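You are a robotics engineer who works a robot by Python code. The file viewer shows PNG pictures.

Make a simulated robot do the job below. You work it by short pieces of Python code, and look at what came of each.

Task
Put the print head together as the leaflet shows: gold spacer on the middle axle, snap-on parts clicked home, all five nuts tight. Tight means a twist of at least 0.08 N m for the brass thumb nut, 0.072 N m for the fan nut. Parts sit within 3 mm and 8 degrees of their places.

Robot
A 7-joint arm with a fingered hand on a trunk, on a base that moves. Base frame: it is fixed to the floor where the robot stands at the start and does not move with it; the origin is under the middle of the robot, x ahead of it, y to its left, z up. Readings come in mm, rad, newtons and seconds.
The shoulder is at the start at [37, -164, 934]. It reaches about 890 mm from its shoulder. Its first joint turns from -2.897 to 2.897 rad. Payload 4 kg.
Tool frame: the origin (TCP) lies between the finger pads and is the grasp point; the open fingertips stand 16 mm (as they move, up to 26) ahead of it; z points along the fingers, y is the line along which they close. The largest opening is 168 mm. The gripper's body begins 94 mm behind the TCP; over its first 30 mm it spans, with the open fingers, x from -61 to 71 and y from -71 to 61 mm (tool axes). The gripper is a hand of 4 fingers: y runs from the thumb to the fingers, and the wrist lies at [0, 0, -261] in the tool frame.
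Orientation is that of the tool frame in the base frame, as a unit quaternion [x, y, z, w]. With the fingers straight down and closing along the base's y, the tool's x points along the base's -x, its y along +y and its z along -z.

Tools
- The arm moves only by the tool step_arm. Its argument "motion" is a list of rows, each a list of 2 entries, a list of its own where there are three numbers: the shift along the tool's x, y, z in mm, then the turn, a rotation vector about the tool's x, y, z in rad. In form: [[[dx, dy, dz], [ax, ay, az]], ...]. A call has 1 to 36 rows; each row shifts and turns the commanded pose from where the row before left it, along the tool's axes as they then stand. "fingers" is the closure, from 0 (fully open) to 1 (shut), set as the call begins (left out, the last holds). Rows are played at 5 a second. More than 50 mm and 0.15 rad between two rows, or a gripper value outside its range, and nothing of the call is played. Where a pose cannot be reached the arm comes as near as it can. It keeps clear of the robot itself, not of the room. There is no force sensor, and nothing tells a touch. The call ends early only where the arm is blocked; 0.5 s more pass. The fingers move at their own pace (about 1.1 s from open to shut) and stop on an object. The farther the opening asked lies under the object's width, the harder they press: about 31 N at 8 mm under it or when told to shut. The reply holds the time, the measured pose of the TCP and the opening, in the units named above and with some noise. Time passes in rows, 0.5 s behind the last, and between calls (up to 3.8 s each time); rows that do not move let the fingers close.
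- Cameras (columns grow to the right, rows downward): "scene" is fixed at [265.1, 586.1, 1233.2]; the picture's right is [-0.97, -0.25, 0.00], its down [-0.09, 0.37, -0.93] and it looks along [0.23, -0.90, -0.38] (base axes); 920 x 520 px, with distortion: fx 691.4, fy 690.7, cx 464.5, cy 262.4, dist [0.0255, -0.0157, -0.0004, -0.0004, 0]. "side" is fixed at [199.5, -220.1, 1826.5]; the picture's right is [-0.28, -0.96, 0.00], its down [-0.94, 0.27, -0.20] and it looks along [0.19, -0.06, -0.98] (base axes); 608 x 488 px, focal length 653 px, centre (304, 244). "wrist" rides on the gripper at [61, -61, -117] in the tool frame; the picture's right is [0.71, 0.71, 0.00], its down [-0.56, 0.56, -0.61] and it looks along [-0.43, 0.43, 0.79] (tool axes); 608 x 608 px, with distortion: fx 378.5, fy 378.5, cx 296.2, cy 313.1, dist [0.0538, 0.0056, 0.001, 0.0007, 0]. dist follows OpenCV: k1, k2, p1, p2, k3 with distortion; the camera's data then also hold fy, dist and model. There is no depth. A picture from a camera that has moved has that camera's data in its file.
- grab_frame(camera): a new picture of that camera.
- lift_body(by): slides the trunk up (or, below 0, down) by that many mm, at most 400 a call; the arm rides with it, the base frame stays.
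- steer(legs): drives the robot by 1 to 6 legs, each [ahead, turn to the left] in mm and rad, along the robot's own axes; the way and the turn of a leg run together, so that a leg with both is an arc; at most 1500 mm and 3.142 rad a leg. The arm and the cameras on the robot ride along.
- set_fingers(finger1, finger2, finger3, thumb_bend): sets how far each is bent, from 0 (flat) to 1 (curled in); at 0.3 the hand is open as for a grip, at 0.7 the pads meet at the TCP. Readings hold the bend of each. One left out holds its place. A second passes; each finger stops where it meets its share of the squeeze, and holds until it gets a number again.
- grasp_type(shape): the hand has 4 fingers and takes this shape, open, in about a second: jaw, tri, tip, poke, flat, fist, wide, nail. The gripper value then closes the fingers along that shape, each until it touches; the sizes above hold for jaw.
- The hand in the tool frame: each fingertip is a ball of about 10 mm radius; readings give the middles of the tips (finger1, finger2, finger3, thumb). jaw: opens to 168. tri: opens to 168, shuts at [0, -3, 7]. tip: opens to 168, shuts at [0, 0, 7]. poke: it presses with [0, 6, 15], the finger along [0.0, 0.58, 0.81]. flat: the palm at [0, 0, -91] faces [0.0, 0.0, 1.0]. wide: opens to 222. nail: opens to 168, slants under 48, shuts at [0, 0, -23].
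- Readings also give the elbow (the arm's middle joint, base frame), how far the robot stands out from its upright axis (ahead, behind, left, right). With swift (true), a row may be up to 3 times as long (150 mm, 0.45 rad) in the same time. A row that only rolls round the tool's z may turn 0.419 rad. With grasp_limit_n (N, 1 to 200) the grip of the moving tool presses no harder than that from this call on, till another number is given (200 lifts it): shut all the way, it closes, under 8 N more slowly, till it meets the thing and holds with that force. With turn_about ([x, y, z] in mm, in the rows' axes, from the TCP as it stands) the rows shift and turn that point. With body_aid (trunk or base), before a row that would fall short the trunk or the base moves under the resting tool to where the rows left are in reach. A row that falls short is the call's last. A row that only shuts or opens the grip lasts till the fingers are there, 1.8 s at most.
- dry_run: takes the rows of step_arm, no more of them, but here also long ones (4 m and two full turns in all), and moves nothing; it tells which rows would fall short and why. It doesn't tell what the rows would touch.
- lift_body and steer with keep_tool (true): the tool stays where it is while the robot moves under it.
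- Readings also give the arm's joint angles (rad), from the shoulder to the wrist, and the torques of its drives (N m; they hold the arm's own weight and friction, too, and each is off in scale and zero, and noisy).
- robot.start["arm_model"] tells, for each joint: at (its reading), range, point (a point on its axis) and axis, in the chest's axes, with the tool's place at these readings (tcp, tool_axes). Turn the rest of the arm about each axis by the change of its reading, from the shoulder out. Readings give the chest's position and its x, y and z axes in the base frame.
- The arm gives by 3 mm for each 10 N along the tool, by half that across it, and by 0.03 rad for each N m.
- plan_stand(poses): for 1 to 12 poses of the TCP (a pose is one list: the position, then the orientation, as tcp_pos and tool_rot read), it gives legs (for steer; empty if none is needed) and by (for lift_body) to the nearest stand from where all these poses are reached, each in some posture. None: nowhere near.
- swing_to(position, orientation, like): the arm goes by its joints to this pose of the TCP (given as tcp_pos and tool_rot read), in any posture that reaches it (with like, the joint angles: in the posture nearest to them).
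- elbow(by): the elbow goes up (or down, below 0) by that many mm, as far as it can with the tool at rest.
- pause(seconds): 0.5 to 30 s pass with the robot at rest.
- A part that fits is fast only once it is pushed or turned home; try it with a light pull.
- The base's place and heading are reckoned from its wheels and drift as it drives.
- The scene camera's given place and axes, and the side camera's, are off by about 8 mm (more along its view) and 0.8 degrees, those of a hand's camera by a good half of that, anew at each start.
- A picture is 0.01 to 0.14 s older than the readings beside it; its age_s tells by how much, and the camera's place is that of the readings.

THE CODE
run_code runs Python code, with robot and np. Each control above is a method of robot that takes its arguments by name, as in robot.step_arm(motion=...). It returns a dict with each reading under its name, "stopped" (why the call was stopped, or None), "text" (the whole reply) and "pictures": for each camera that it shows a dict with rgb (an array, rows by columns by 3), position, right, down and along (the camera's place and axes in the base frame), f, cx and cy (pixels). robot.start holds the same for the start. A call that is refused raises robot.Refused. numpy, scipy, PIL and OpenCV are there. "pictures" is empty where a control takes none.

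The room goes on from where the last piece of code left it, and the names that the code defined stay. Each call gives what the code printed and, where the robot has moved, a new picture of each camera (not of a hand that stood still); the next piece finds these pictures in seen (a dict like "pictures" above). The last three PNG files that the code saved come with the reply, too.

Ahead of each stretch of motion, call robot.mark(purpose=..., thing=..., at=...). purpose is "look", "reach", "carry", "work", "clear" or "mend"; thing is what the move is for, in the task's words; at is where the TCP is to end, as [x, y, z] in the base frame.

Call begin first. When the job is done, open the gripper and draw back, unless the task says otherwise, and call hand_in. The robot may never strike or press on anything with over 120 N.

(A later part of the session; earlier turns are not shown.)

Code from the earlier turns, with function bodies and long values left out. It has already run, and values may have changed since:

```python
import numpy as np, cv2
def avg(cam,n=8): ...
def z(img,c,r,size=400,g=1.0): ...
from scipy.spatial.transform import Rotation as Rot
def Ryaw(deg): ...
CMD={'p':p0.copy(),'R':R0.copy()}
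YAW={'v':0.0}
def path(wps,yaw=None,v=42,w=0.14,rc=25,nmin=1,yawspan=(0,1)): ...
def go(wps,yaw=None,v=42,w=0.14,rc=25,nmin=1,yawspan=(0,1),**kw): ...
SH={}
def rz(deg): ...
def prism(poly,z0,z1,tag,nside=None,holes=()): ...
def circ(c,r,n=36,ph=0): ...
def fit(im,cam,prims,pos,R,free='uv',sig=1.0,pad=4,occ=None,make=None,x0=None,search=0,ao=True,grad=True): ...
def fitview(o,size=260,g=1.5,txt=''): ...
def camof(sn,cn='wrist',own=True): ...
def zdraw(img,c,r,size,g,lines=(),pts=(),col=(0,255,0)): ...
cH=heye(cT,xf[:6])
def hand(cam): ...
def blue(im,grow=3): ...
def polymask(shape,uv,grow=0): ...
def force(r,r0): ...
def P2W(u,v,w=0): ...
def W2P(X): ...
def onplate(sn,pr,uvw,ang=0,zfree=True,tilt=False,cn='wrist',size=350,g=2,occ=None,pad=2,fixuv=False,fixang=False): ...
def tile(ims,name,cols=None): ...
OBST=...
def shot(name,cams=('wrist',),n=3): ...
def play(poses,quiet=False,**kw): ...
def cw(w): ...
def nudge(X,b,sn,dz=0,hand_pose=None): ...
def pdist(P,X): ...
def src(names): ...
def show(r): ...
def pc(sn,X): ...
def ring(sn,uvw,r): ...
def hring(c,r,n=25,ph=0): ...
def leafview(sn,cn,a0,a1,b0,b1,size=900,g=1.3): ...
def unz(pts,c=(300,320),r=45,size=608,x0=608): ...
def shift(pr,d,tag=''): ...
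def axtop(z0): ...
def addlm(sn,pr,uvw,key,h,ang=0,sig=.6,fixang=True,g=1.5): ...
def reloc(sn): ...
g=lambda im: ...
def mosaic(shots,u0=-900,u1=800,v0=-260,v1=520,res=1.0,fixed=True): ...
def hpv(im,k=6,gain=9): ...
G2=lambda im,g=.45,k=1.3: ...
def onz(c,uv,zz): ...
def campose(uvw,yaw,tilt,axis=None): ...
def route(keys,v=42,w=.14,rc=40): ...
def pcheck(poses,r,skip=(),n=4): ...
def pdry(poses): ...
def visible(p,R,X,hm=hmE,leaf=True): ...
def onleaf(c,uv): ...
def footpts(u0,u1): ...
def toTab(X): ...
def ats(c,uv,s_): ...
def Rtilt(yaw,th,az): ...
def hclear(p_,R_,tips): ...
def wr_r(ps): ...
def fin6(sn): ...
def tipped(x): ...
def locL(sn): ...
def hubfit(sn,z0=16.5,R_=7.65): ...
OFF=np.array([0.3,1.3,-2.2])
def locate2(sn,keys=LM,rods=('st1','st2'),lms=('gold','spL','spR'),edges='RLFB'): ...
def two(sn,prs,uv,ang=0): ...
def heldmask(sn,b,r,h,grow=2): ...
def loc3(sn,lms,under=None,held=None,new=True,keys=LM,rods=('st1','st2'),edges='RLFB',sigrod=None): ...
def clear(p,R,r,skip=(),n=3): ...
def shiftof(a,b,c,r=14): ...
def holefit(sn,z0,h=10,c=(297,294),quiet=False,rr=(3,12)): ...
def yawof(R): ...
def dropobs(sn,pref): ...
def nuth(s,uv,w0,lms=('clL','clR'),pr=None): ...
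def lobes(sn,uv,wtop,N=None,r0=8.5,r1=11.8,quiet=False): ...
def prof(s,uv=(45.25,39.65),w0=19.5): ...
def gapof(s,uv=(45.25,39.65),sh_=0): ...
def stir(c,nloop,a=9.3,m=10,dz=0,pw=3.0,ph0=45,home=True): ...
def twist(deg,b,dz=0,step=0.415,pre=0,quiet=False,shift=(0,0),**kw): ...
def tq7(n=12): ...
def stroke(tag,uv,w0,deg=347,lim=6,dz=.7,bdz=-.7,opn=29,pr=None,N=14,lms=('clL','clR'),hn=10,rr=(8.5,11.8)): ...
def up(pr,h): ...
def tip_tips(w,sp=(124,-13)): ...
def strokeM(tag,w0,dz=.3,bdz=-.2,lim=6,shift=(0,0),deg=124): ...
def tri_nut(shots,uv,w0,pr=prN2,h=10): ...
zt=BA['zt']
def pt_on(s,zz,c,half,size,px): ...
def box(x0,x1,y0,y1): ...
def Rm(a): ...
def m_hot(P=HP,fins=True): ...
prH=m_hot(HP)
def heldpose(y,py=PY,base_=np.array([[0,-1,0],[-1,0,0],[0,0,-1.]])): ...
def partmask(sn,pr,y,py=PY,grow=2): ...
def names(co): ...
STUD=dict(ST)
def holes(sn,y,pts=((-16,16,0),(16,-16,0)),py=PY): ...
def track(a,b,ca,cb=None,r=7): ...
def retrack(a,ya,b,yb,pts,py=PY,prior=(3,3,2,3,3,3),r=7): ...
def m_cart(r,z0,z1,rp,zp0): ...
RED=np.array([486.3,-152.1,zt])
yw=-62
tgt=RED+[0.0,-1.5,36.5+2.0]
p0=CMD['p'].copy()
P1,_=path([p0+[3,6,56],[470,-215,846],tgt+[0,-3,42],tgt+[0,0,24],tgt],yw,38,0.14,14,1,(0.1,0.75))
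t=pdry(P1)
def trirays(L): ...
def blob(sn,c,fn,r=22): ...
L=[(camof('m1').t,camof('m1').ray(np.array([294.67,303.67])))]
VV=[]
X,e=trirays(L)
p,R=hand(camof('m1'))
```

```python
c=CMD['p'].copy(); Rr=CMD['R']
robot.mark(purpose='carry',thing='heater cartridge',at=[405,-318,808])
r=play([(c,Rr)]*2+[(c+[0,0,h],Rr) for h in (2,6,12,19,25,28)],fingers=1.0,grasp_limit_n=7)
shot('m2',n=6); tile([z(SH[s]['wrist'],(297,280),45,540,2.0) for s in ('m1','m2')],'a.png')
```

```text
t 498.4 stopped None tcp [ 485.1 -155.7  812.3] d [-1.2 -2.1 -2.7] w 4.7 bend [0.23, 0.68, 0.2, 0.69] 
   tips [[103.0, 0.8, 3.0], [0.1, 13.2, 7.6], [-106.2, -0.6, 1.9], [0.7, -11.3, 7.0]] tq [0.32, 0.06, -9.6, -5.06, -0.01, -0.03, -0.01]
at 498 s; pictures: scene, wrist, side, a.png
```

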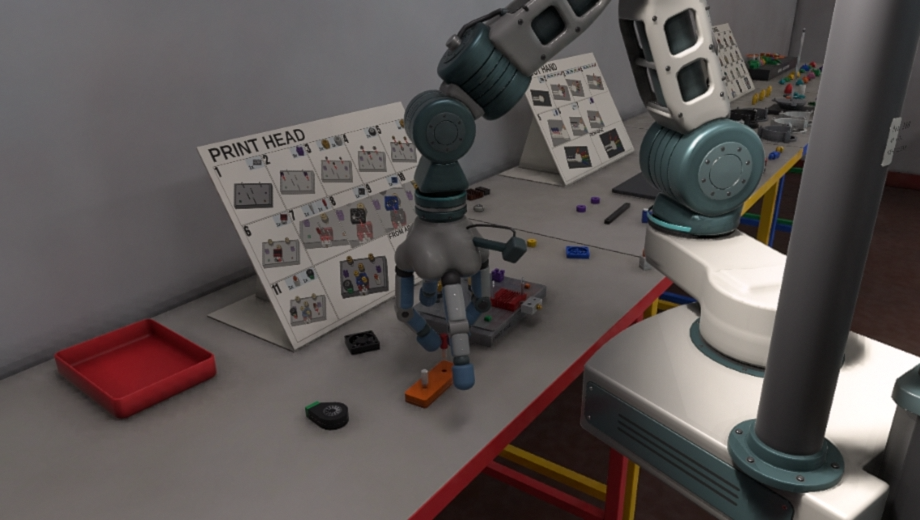

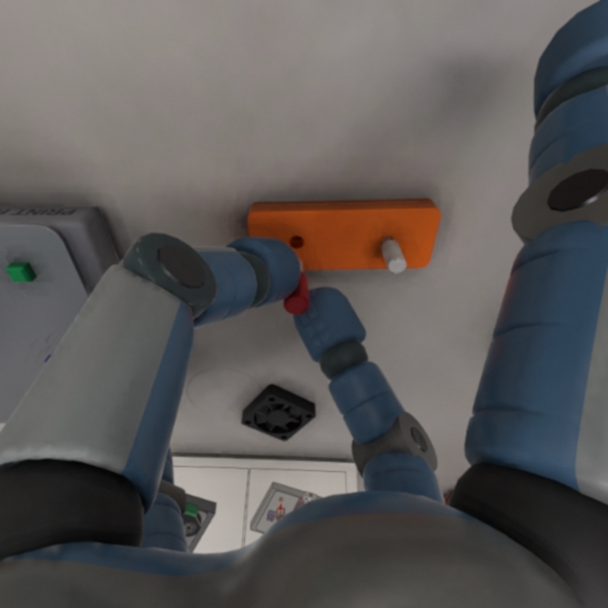

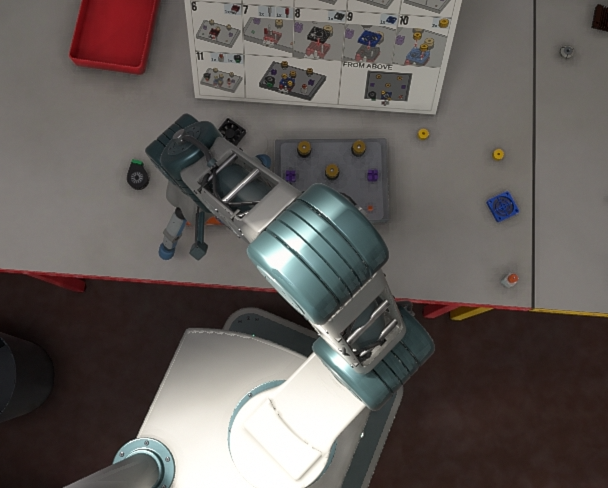

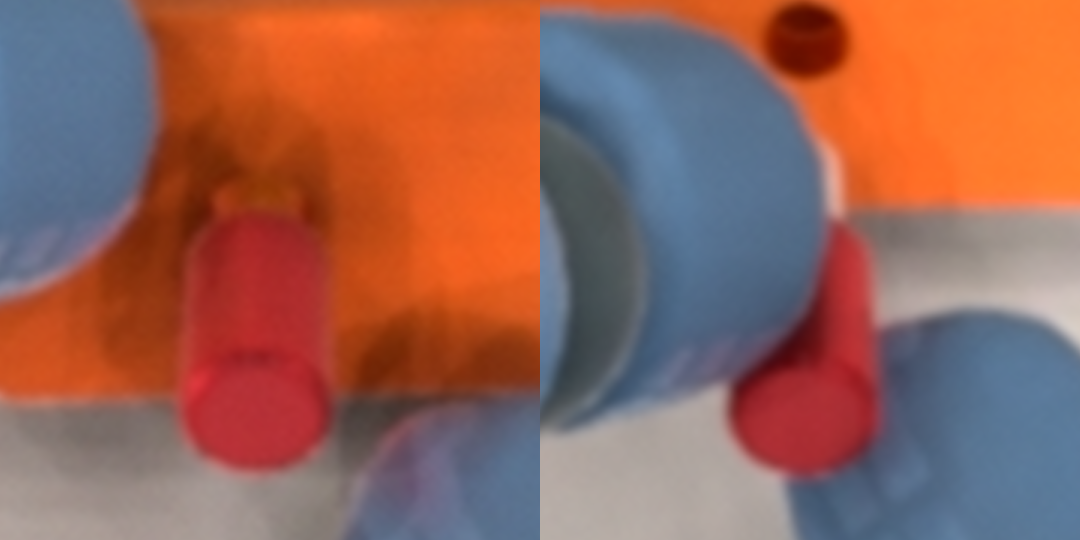

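```python
OBST.pop('red',None)
tp=onz(cH,(296.17,304.33),1.0); d_=cH.ray(np.array([296.5,256.7])); dv=np.array([1,-1,0])/2**.5
for rr in (2.0,3.0): s_=(tp@dv+rr-cH.t@dv)/(d_@dv); print('tip z if edge r',rr,(cH.t+s_*d_).round(1))
bC=np.array([tp[0],tp[1],33.7]); print(bC)
yw=-88; HL=(-7.9,-94.05); tgt=P2W(*HL,16.3)-Ryaw(yw)@bC-np.array([-1.3,0.3,-2.0]); p0=CMD['p'].copy()
P1,_=path([p0+[-6,-12,24],tgt+[10,22,16],tgt+[0,0,9],tgt],yw,30,0.12,14,1,(0.05,0.85)); print(tgt,len(P1),pcheck(P1,tip_tips(6,(98,5)),n=4),clear(tgt+OFF-[0,0,16],Ryaw(yw),tip_tips(16,(98,5)),(),4))
t=pdry(P1+[(tgt+[0,0,-18],Ryaw(yw))]); print(t)
if t.startswith('every'):
    r=play(P1); YAW['v']=yw; rA=r; print(r['joint angles']); shot('m3',n=6)
    p,R,V=loc3('m3',('nutL','nutM','nutR','clL','clR'),None,None,new=False,rods=(),edges='RLB')
    tile([zdraw(SH['m3']['wrist'],(297,270),55,660,1.5,[ring('m3',(*HL,11.7),3.2),ring('m3',(9.12,-94.05,11.7),2.3),hring(bC,3)])]+V,'a.png')
```

```text
tip z if edge r 2.0 [ 1.   0.2 33.8]
tip z if edge r 3.0 [ 1.7 -0.5 32.1]
[-0.59  1.49 33.7 ]
[ 405.49 -317.45  825.  ] 9 [(11.2, 'st1'), (17.3, 'st2'), (19.0, 'sinkM'), (19.3, 'blockM')] [(2.9, 'sinkM'), (5.9, 'blockM'), (9.2, 'st1'), (14.8, 'plate')]
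every row is in reach
t 500.7 stopped None tcp [ 404.8 -319.6  824.8] d [-0.7 -2.2 -0.2] w 4.7 bend [0.27, 0.68, 0.27, 0.69] 
   tips [[97.6, 0.8, 4.6], [0.1, 13.2, 7.6], [-97.6, -0.2, 4.8], [0.7, -11.3, 7.0]] tq [0.28, -0.46, -7.0, -4.58, 0.13, 0.03, 0.04]
[0.723, -1.45, 0.023, 2.391, 0.01, 0.731, 0.0]
m3 hand [ 404.51 -316.36  823.17] off [-0.98  1.09 -1.83] tilt [-5. -8.] {'orange': [-0.4, 0.5], 'green': [-0.0, 0.4], 'axL@12': [-0.5, 0.0], 'axR@12': [-0.5, 0.2], 'purpL': [0.1, -0.1], 'purpR': [-0.1, -0.1]}
at 501 s; pictures: scene, wrist, side, a.png
```

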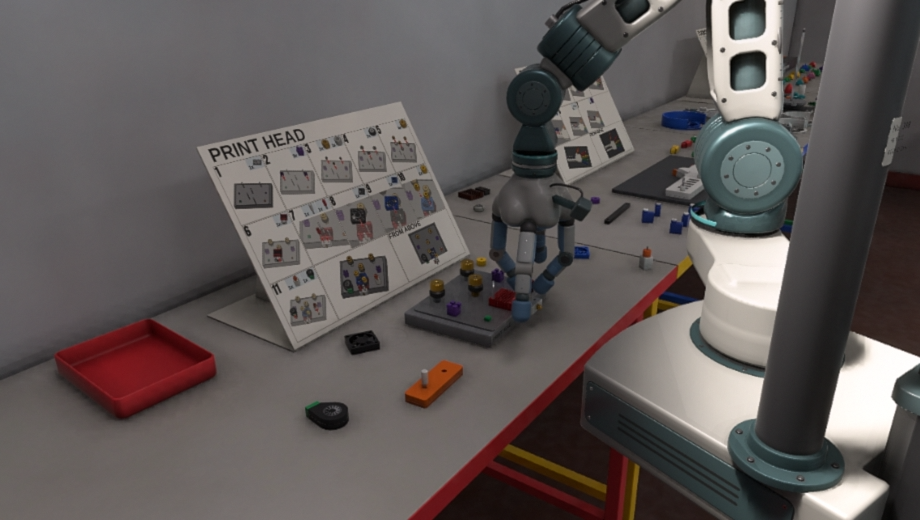

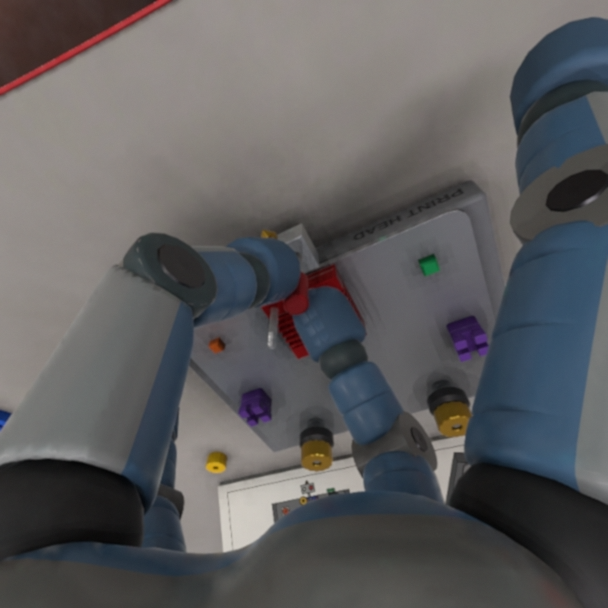

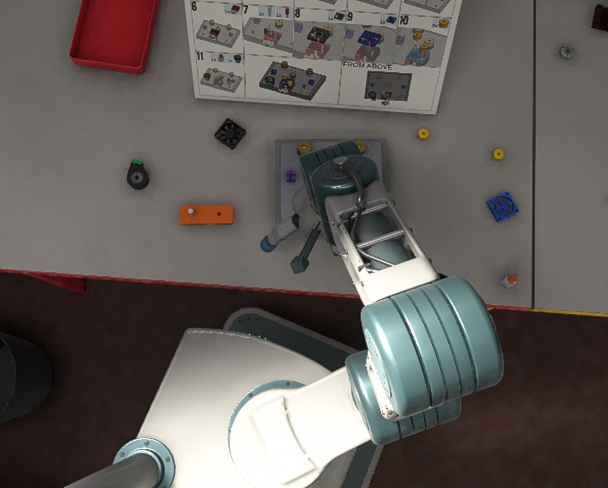

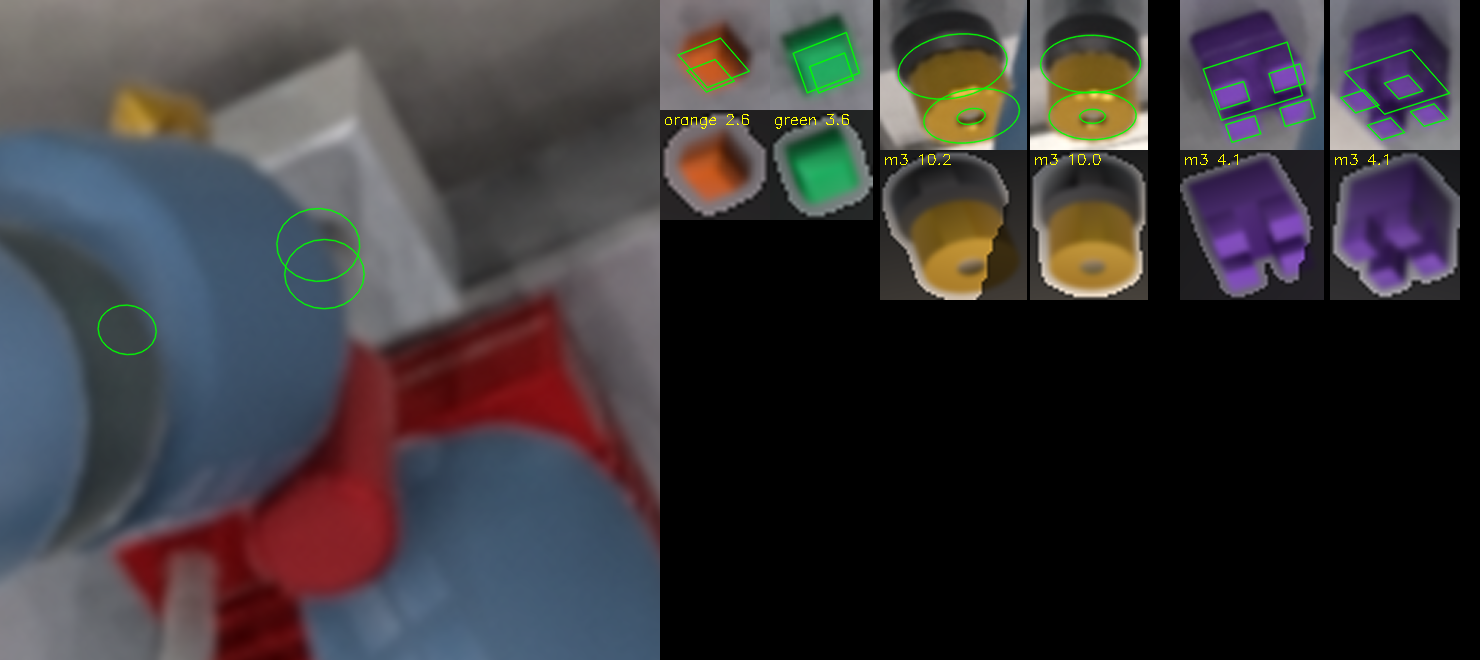

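```python
def cartmask(tp,tip,r,grow=2): return polymask((608,608,3),np.vstack([hring(tp,r),hring(tp+[0,0,20],r),hring(tip,3)]),grow)
def studmask(sn): return polymask((608,608,3),np.vstack([ring(sn,(*STUD['st2'],12),2.2),ring(sn,(*STUD['st2'],40),2.2)]),1)|polymask((608,608,3),np.vstack([ring(sn,(*STUD['st1'],12),2.2),ring(sn,(*STUD['st1'],40),2.2)]),1)
oc=blue(SH['m3']['wrist'],1)|cartmask(tp,bC,4.8)|studmask('m3')
y,v=onplate('m3',prH,(0,-55.3,0),ang=0,zfree=False,size=520,g=1.8,occ=oc,pad=3); yh=y.copy()
hole=y[:2]+rz(y[3])[:2,:2]@[-7.9,-38.75]; print('hole',hole,'nudge',nudge(P2W(*hole,13),bC,'m3'))
im=SH['m3']['wrist']; cs=camof('m3')
def hpt(x,y_,zz): return P2W(*(yh[:2]+rz(yh[3])[:2,:2]@[x,y_]),zz)
L_=[cs.proj(np.array([hpt(-16.25,-47.5,0),hpt(-16.25,-47.5,11.7),hpt(-16.25,-29.9,11.7),hpt(-16.25,-29.9,0),hpt(-16.25,-47.5,0),hpt(0,-47.5,0)])),cs.proj(np.array([hpt(0,-47.5,11.7),hpt(-16.25,-47.5,11.7)])),ring('m3',(*hole,11.7),3.2)]
tile([v[:480],zdraw(im,(300,255),35,560,2.0,L_),z(im,(300,255),35,560,2.0)],'a.png')
print('m2 vs m3 cartridge',track('m2','m3',(296,306),r=9)-[296,306],track('m2','m3',(304,276),r=6)-[304,276])
```

```text
m3 wrist uvw [  0.31 -54.6    0.  ] yaw/tilt [0.63 0.   0.  ] sd [0.06 0.06 0.13] rms 8.7
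hole [ -7.17 -93.43] nudge [ 0.24 -1.41 -3.47]
m2 vs m3 cartridge [0.36 0.16] [0.46 3.71]
at 501 s; pictures: a.png
```

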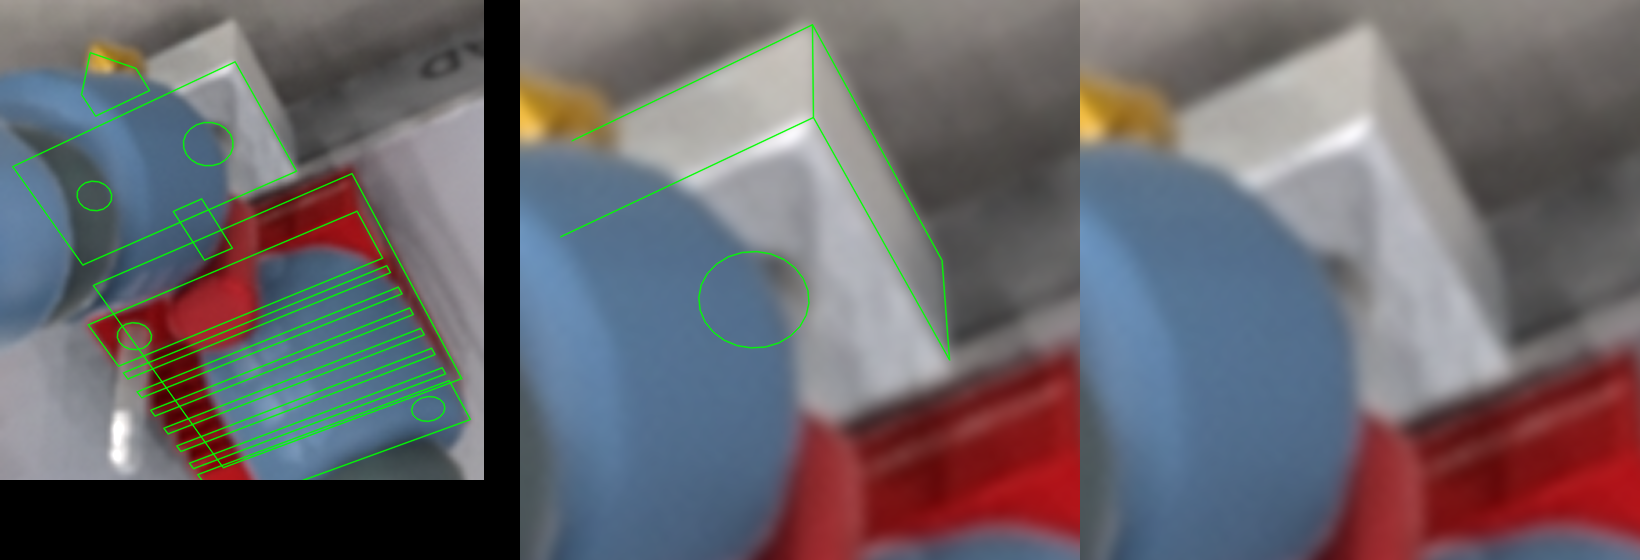

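```python
d=nudge(P2W(*hole,13.3),bC,'m3')
r=go([CMD['p']+[d[0]*.6,d[1]*.7,d[2]*.9]],v=3,nmin=2)
def hotloc(sn,tp,tip,rb,xy=(-7.9,-38.75),lms=('nutL','nutR','clL','clR'),extra=None):
    global yh
    p,R,V=loc3(sn,lms,None,None,new=False,rods=(),edges='RLB'); oc=blue(SH[sn]['wrist'],1)|cartmask(tp,tip,rb)|studmask(sn)
    if extra is not None: oc|=extra
    y,v=onplate(sn,prH,yh[:3],ang=yh[3],zfree=False,size=420,g=1.8,occ=oc,pad=3); hole=y[:2]+rz(y[3])[:2,:2]@xy
    print('hole',hole.round(2),'tip',W2P(p+R@tip).round(2),'nudge',nudge(P2W(*hole,11.7),tip,sn)); return hole,v
shot('m4',n=6); hole,v=hotloc('m4',tp,bC,4.8); print('F',force(r,rA),track('m3','m4',(296,306),r=9)-[296,306])
tile([zdraw(SH['m4']['wrist'],(300,270),45,540,2.0,[ring('m4',(*hole,11.7),3.2),hring(bC,3)]),z(SH['m4']['wrist'],(300,270),45,540,2.0)],'a.png')
```

```text
t 501.3 stopped None tcp [ 403.5 -318.6  822.3] d [-2.1 -0.2  0.1] w 4.7 bend [0.27, 0.68, 0.27, 0.69] 
   tips [[97.6, 0.8, 4.6], [0.1, 13.2, 7.6], [-97.6, -0.2, 4.8], [0.7, -11.3, 7.0]] tq [0.3, 0.05, -6.83, -4.59, 0.02, -0.08, 0.03]
m4 hand [ 404.81 -316.06  820.41] off [-0.82  2.38 -1.75] tilt [-4. -8.] {'orange': [-0.5, 0.7], 'green': [-0.1, 0.3], 'axL@12': [-0.3, 0.2], 'axR@12': [-0.5, 0.4], 'purpL': [0.1, -0.2], 'purpR': [-0.1, 0.0]}
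m4 wrist uvw [  0.25 -54.69   0.  ] yaw/tilt [0.32 0.   0.  ] sd [0.05 0.06 0.13] rms 8.8
hole [ -7.44 -93.48] tip [ -8.81 -93.82  13.7 ] nudge [-0.05 -1.41 -2.  ]
F [-0.57  0.59  1.09] [0.09 0.01]
at 501 s; pictures: scene, wrist, side, a.png
```

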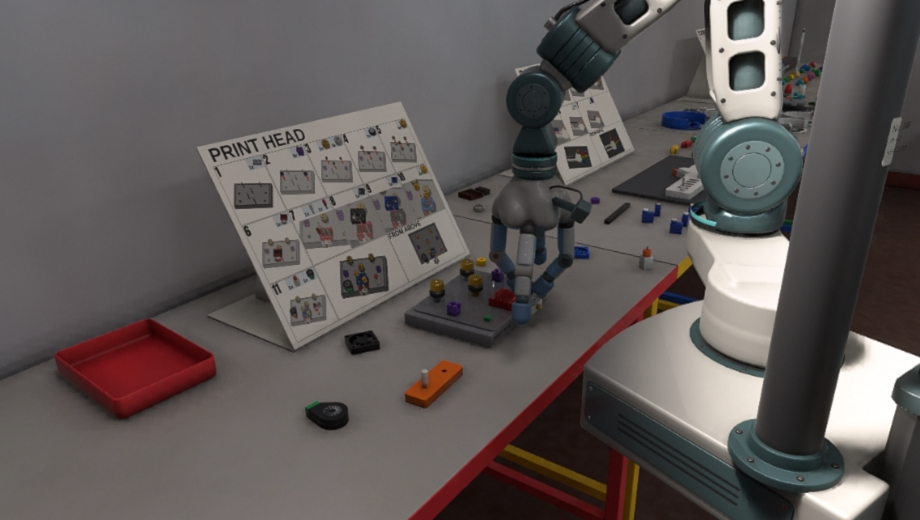

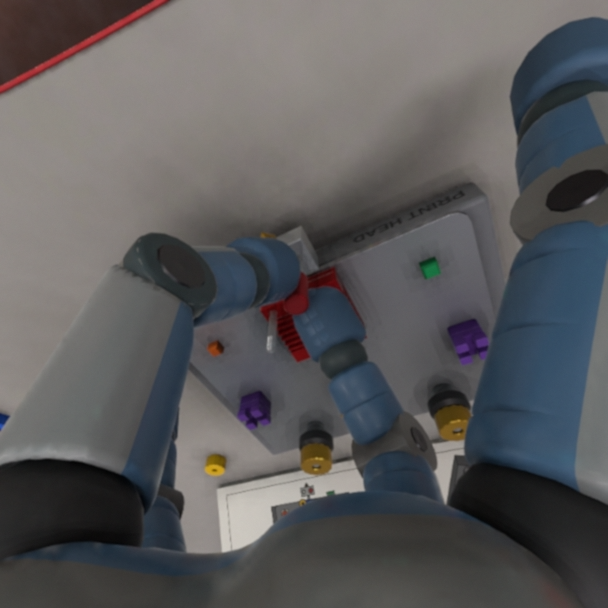

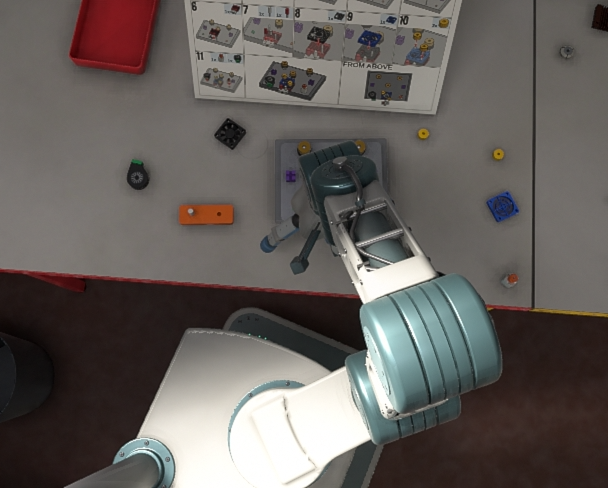

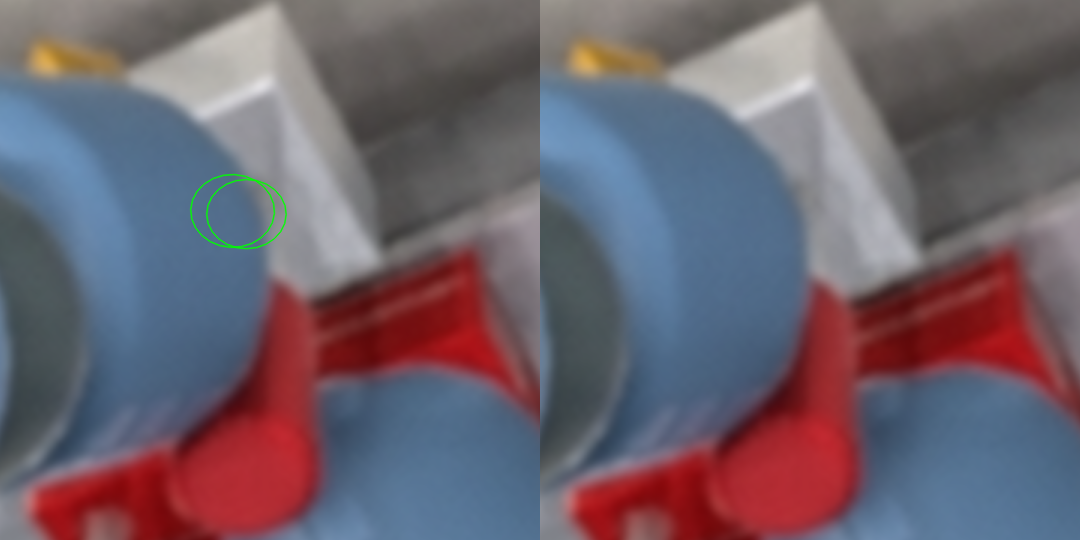

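```python
r=go([CMD['p']+[-0.05,-1.2,-0.6]],v=3,nmin=1)
shot('m5',n=4); hole,v=hotloc('m5',tp,bC,4.8); print('F',force(r,rA),track('m3','m5',(296,306),r=9)-[296,306])
```

```text
t 501.8 stopped None tcp [ 404.9 -320.8  820.9] d [-0.7 -1.2 -0.7] w 4.7 bend [0.27, 0.68, 0.27, 0.69] 
   tips [[97.6, 0.8, 4.6], [0.1, 13.2, 7.6], [-97.6, -0.2, 4.8], [0.7, -11.3, 7.0]] tq [0.92, 0.23, -6.71, -4.85, -0.04, -0.1, -0.04]
m5 hand [ 405.15 -318.2   819.41] off [-0.43  1.44 -2.15] tilt [-3. -6.] {'orange': [-0.3, 0.6], 'green': [-0.0, 0.3], 'axL@12': [-0.4, 0.0], 'axR@12': [-0.4, 0.1], 'purpL': [0.1, -0.3], 'purpR': [0.1, 0.0]}
m5 wrist uvw [  0.6  -54.81   0.  ] yaw/tilt [0.19 0.   0.  ] sd [0.07 0.05 0.15] rms 9.3
hole [ -7.17 -93.58] tip [ -6.92 -92.88  12.7 ] nudge [-0.61  0.43 -1.  ]
F [-0.66  1.53  0.96] [ 0.12 -0.04]
at 502 s; pictures: scene, wrist, side
```

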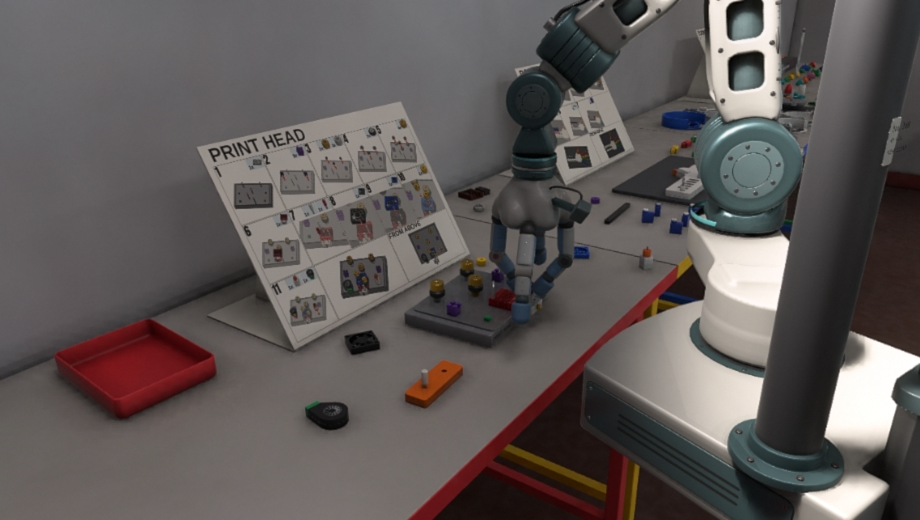

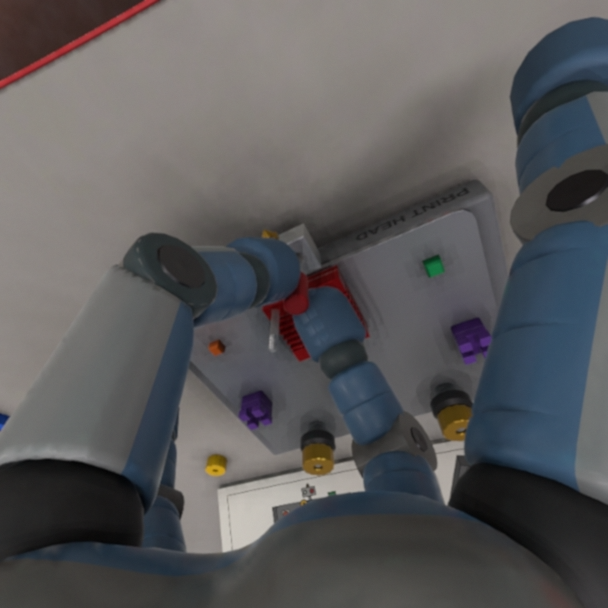

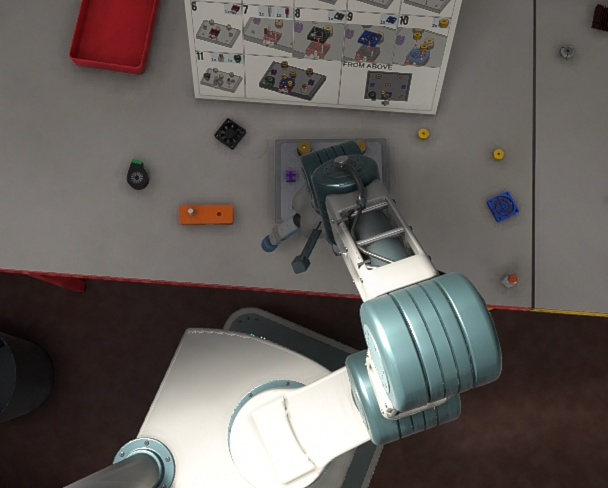

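```python
c=CMD['p']+[-0.4,0.15,0]; Rr=CMD['R']
r=play([(c,Rr),(c+[0,0,-1],Rr),(c+[0,0,-2.3],Rr),(c+[0,0,-3.5],Rr)])
shot('m6',n=4); hole,v=hotloc('m6',tp,bC,4.8); print('F',force(r,rA),track('m3','m6',(296,306),r=9)-[296,306])
tile([z(SH[s]['wrist'],(300,270),45,450,2.0) for s in ('m5','m6')],'a.png')
```

```text
t 502.8 stopped None tcp [ 404.6 -321.7  817.7] d [-0.6 -2.2 -0.4] w 4.7 bend [0.27, 0.68, 0.27, 0.69] 
   tips [[97.6, 0.8, 4.6], [0.1, 13.2, 7.6], [-97.6, -0.2, 4.8], [0.7, -11.3, 7.0]] tq [0.37, 0.28, -7.03, -4.54, 0.01, -0.06, 0.03]
m6 hand [ 404.75 -318.17  816.55] off [-0.43  1.31 -1.51] tilt [-4. -7.] {'orange': [-0.8, 1.0], 'green': [-0.1, 0.2], 'axL@12': [-0.5, 0.6], 'axR@12': [-0.4, 0.4], 'purpL': [0.2, -0.5], 'purpR': [-0.0, 0.2]}
m6 wrist uvw [  0.4  -54.76   0.  ] yaw/tilt [0.24 0.   0.  ] sd [0.06 0.06 0.14] rms 9.2
hole [ -7.34 -93.54] tip [ -6.8  -93.31   9.84] nudge [-0.08  0.58  1.86]
F [-0.29  0.88  0.36] [0.19 0.06]
at 503 s; pictures: scene, wrist, side, a.png
```

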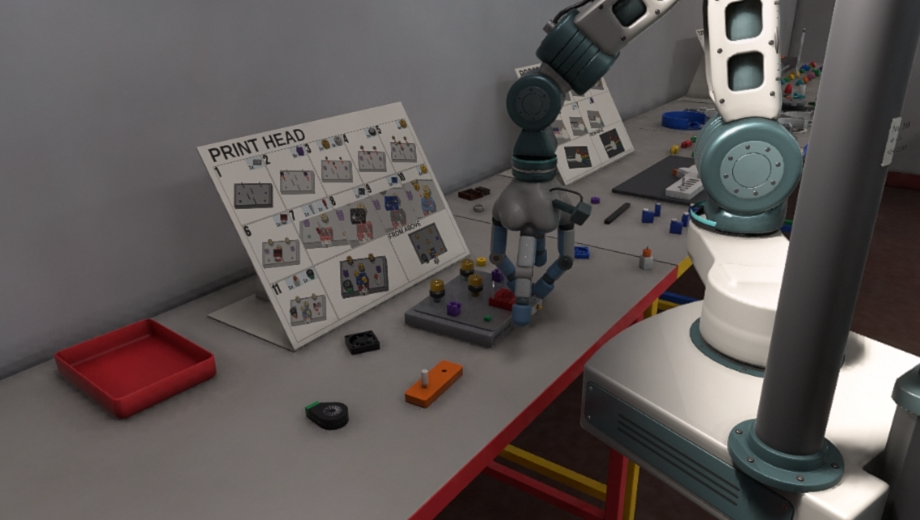

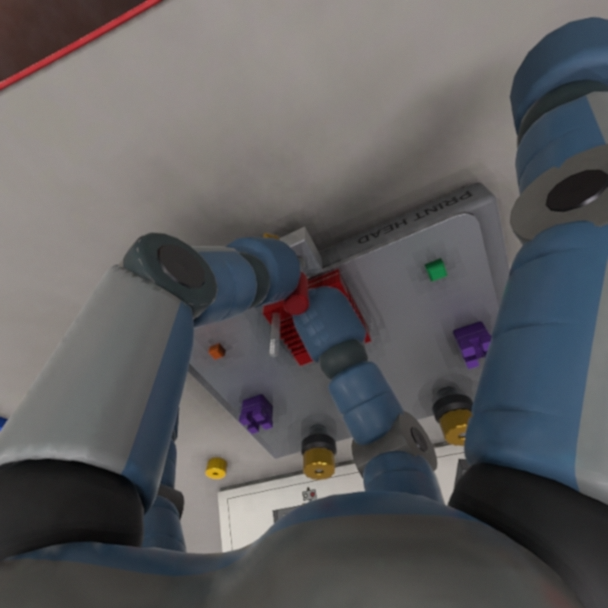

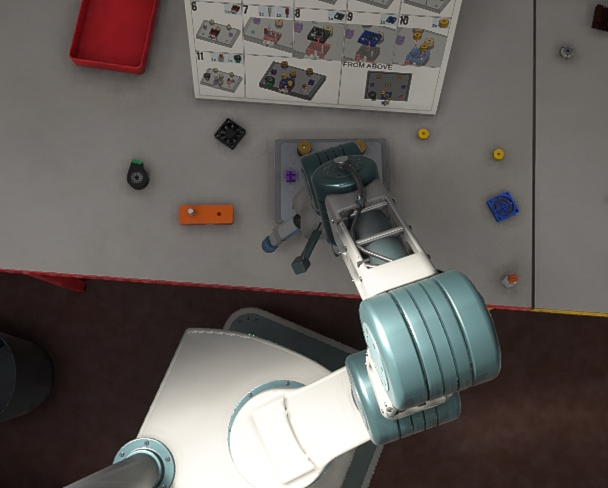

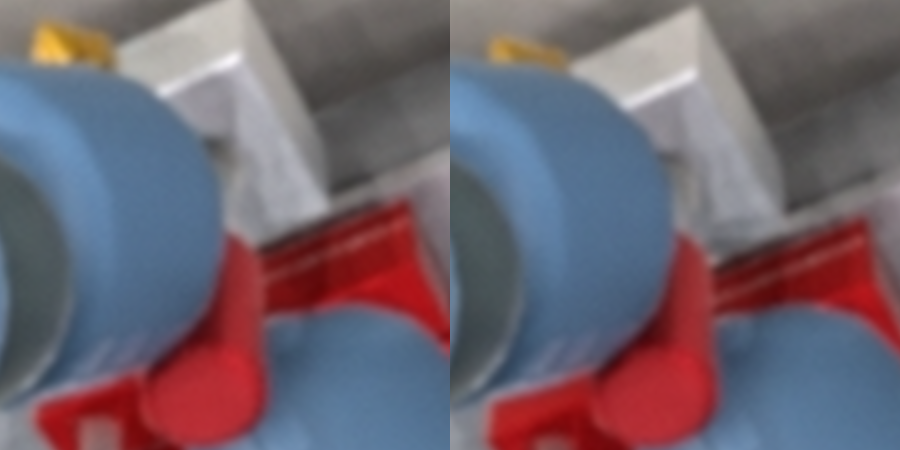

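```python
c=CMD['p']+[0,0.3,0]
r=play([(c+[0,0,-1],Rr),(c+[0,0,-2.7],Rr),(c+[0,0,-4],Rr)])
shot('m7',n=4); hole,v=hotloc('m7',tp,bC,4.8); F=force(r,rA); tr=track('m3','m7',(296,306),r=9)-[296,306]; print('F',F,tr)
if F[2]<2.2 and np.linalg.norm(tr)<0.8:
    c=CMD['p'].copy(); r=play([(c+[0,0,-1.5],Rr),(c+[0,0,-3.7],Rr),(c+[0,0,-5.5],Rr)])
    shot('m8',n=4); hole,v=hotloc('m8',tp,bC,4.8); F=force(r,rA); tr=track('m3','m8',(296,306),r=9)-[296,306]; print('F',F,tr)
tile([z(SH[s]['wrist'],(300,270),45,450,2.0) for s in list(SH)[-2:]],'a.png')
```

```text
t 503.7 stopped None tcp [ 403.3 -318.8  813.9] d [-1.9  0.4 -0.2] w 4.7 bend [0.27, 0.68, 0.27, 0.69] 
   tips [[97.6, 0.8, 4.6], [0.1, 13.2, 7.6], [-97.6, -0.2, 4.8], [0.7, -11.3, 7.0]] tq [0.3, -0.38, -7.06, -4.29, 0.12, -0.08, 0.02]
m7 hand [ 404.61 -317.2   811.52] off [-0.57  1.99 -2.53] tilt [-3. -8.] {'orange': [-0.2, 0.2], 'green': [-0.1, 0.2], 'axL@12': [-0.4, 1.4], 'axR@12': [-0.5, 0.6], 'purpL': [0.1, -0.4], 'purpR': [-0.3, 0.1]}
m7 wrist uvw [ -0.   -55.03   0.  ] yaw/tilt [0.33 0.   0.  ] sd [0.05 0.06 0.13] rms 10.0
hole [ -7.68 -93.82] tip [ -7.69 -93.66   4.82] nudge [-0.15  0.03  6.88]
F [0.22 0.07 0.11] [0.15 0.04]
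t 504.6 stopped None tcp [ 404.3 -320.8  807.1] d [-0.9 -1.6 -1.5] w 4.7 bend [0.27, 0.68, 0.27, 0.69] 
   tips [[97.6, 0.8, 4.6], [0.1, 13.2, 7.6], [-97.6, -0.2, 4.8], [0.7, -11.3, 7.0]] tq [0.38, -0.01, -7.24, -4.36, 0.02, -0.05, -0.02]
m8 hand [ 404.47 -317.18  806.59] off [-0.72  2.   -1.96] tilt [-1. -8.] {'orange': [-0.6, 0.7], 'green': [-0.1, 0.1], 'axL@12': [-0.4, 1.7], 'axR@12': [-0.6, 0.1], 'purpL': [0.7, -0.6], 'purpR': [-0.1, -0.1]}
m8 wrist uvw [  0.9  -54.79   0.  ] yaw/tilt [0.56 0.   0.  ] sd [0.06 0.07 0.14] rms 10.5
hole [ -6.62 -93.61] tip [ -7.67 -93.73  -0.11] nudge [-0.18 -1.05 11.81]
F [ 0.32  0.45 -0.62] [0.2  0.06]
at 505 s; pictures: scene, wrist, side, a.png
```

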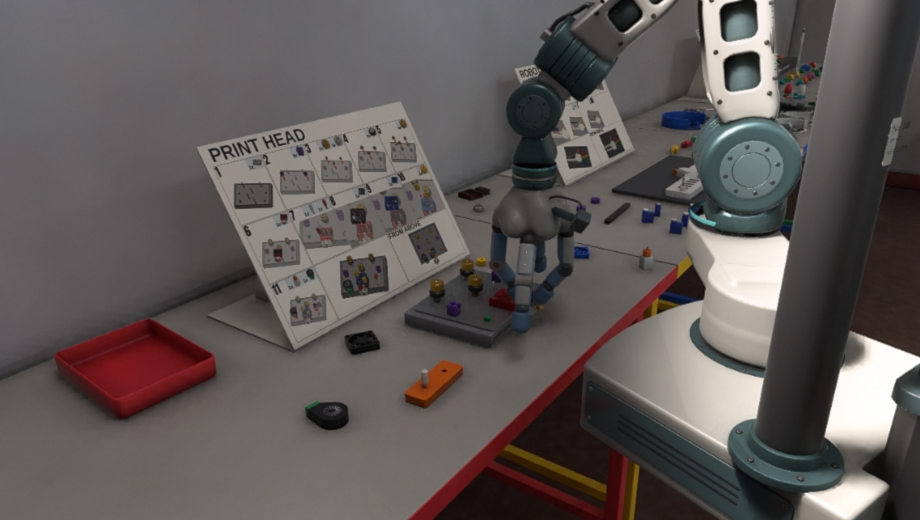

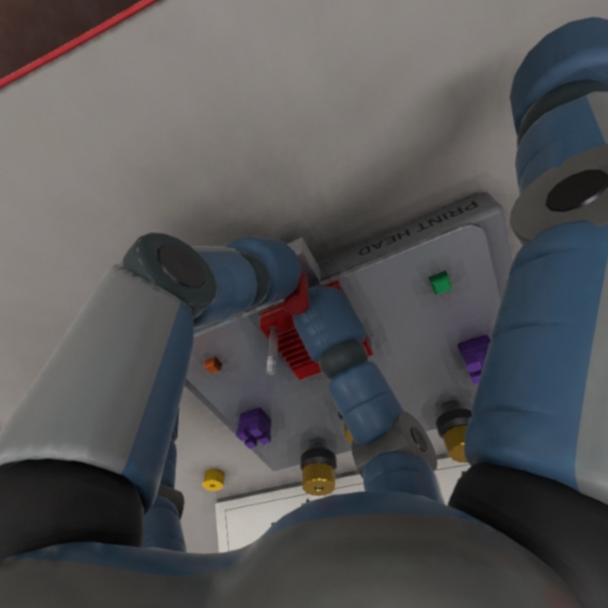

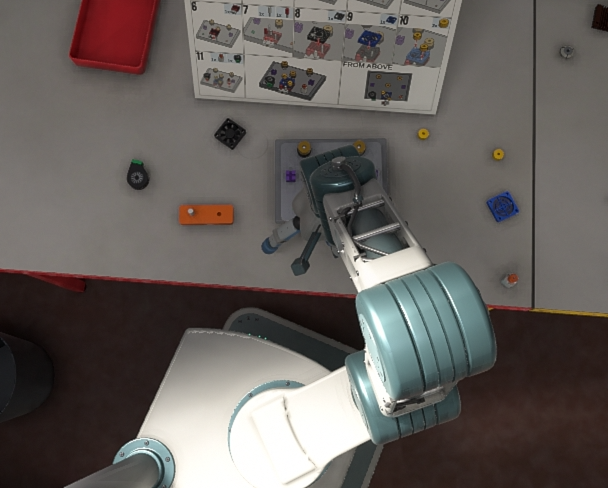

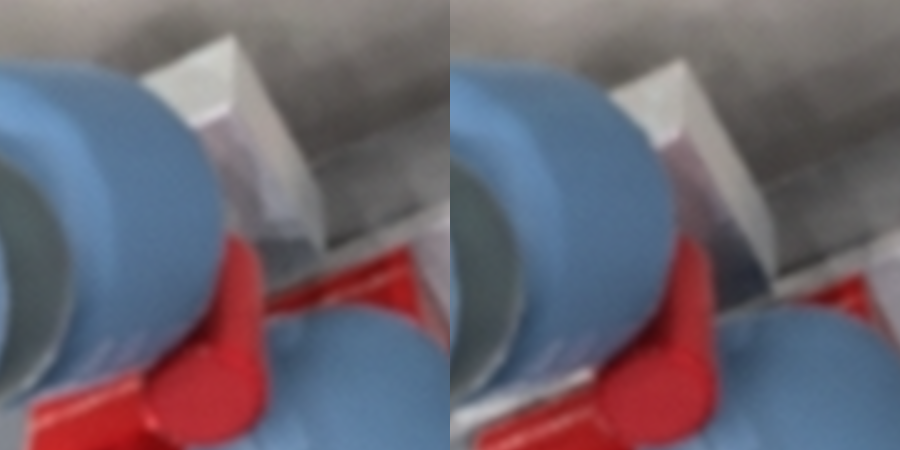

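```python
VV=[]
for s in ('m5','m7','m8'):
    oc=blue(SH[s]['wrist'],1)|cartmask(tp,bC,4.8)|studmask(s); y,v=onplate(s,prH,(0.3,-54.8,0),ang=.3,zfree=True,tilt=True,fixuv=True,fixang=True,size=420,g=1.8,occ=oc,pad=3); VV.append(v[:400])
tile(VV,'a.png')
sc=avg('scene',8); sd=avg('side',8)
tile([z(sc,(355,232),62,620,1.3),z(sd,(285,38),45,620,1.2),z(sc,(515,300),30,620,1.6)],'b.png')
```

```text
m5 wrist uvw [  0.3  -54.8    0.61] yaw/tilt [0.3  0.92 1.36] sd [0.11 0.24 0.28] rms 9.2
m7 wrist uvw [  0.3  -54.8    0.42] yaw/tilt [0.3  2.48 2.4 ] sd [0.1  0.25 0.27] rms 9.9
m8 wrist uvw [  0.3  -54.8    1.02] yaw/tilt [0.3  2.25 3.4 ] sd [0.09 0.22 0.23] rms 10.2
at 505 s; pictures: a.png, b.png
```

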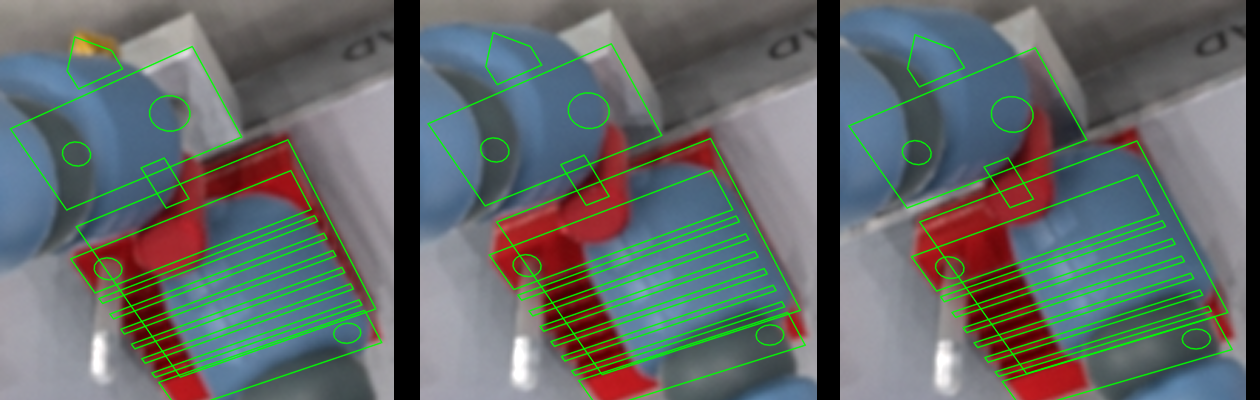

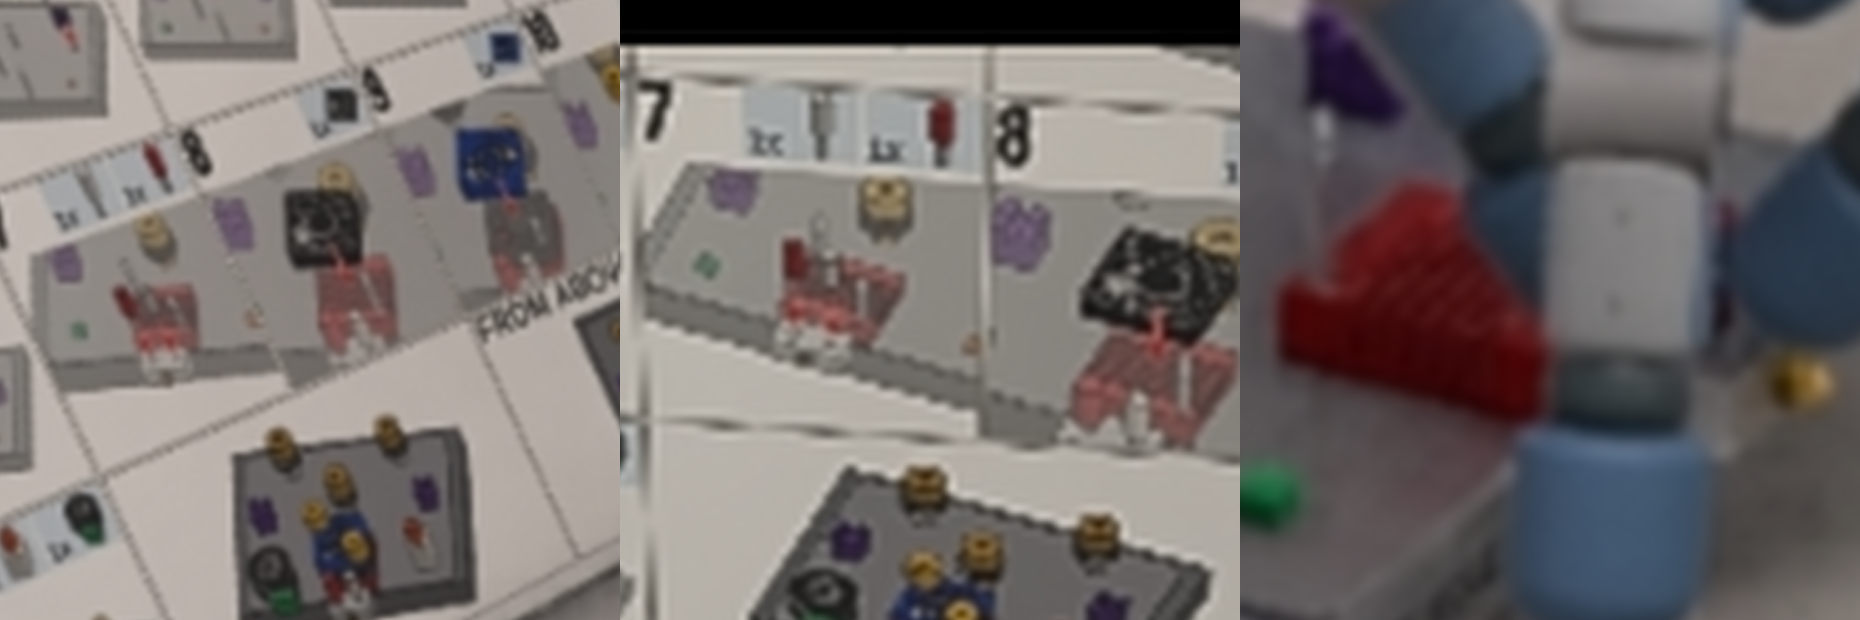

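```python
c=CMD['p'].copy(); r=play([(c+[0,0,-1.5],Rr),(c+[0,0,-3],Rr)])
shot('m9',n=4); hole,v=hotloc('m9',tp,bC,4.8); F=force(r,rA); tr=track('m3','m9',(296,306),r=9)-[296,306]; print('F',F,tr)
sc2=avg('scene',8)
tile([z(SH[s]['wrist'],(310,310),80,480,1.7) for s in ('m8','m9')]+[z(q,(515,300),30,480,1.6) for q in (sc,sc2)],'a.png')
```

```text
t 505.2 stopped None tcp [ 404.1 -318.7  806.8] d [-1.1  0.5  1.2] w 4.7 bend [0.27, 0.69, 0.27, 0.69] 
   tips [[97.6, 0.8, 4.6], [0.4, 12.0, 7.6], [-97.6, -0.2, 4.8], [0.7, -11.3, 7.0]] tq [0.26, 0.2, -6.62, -3.86, 0.06, -0.15, 0.01]
m9 hand [ 404.84 -317.12  804.69] off [-0.35  2.06 -0.87] tilt [-1. -7.] {'orange': [-0.5, 0.7], 'green': [-0.1, 0.1], 'axL@12': [-0.0, 2.1], 'axR@12': [-0.5, -0.1], 'purpL': [0.9, -0.6], 'purpR': [-0.0, -0.0]}
m9 wrist uvw [  1.12 -54.25   0.  ] yaw/tilt [0.13 0.   0.  ] sd [0.09 0.08 0.16] rms 11.6
hole [ -6.7  -93.02] tip [ -7.87 -93.41  -2.01] nudge [ 0.07 -1.24 13.71]
F [-0.03  0.66  2.29] [-0.37  0.24]
at 505 s; pictures: scene, wrist, side, a.png
```

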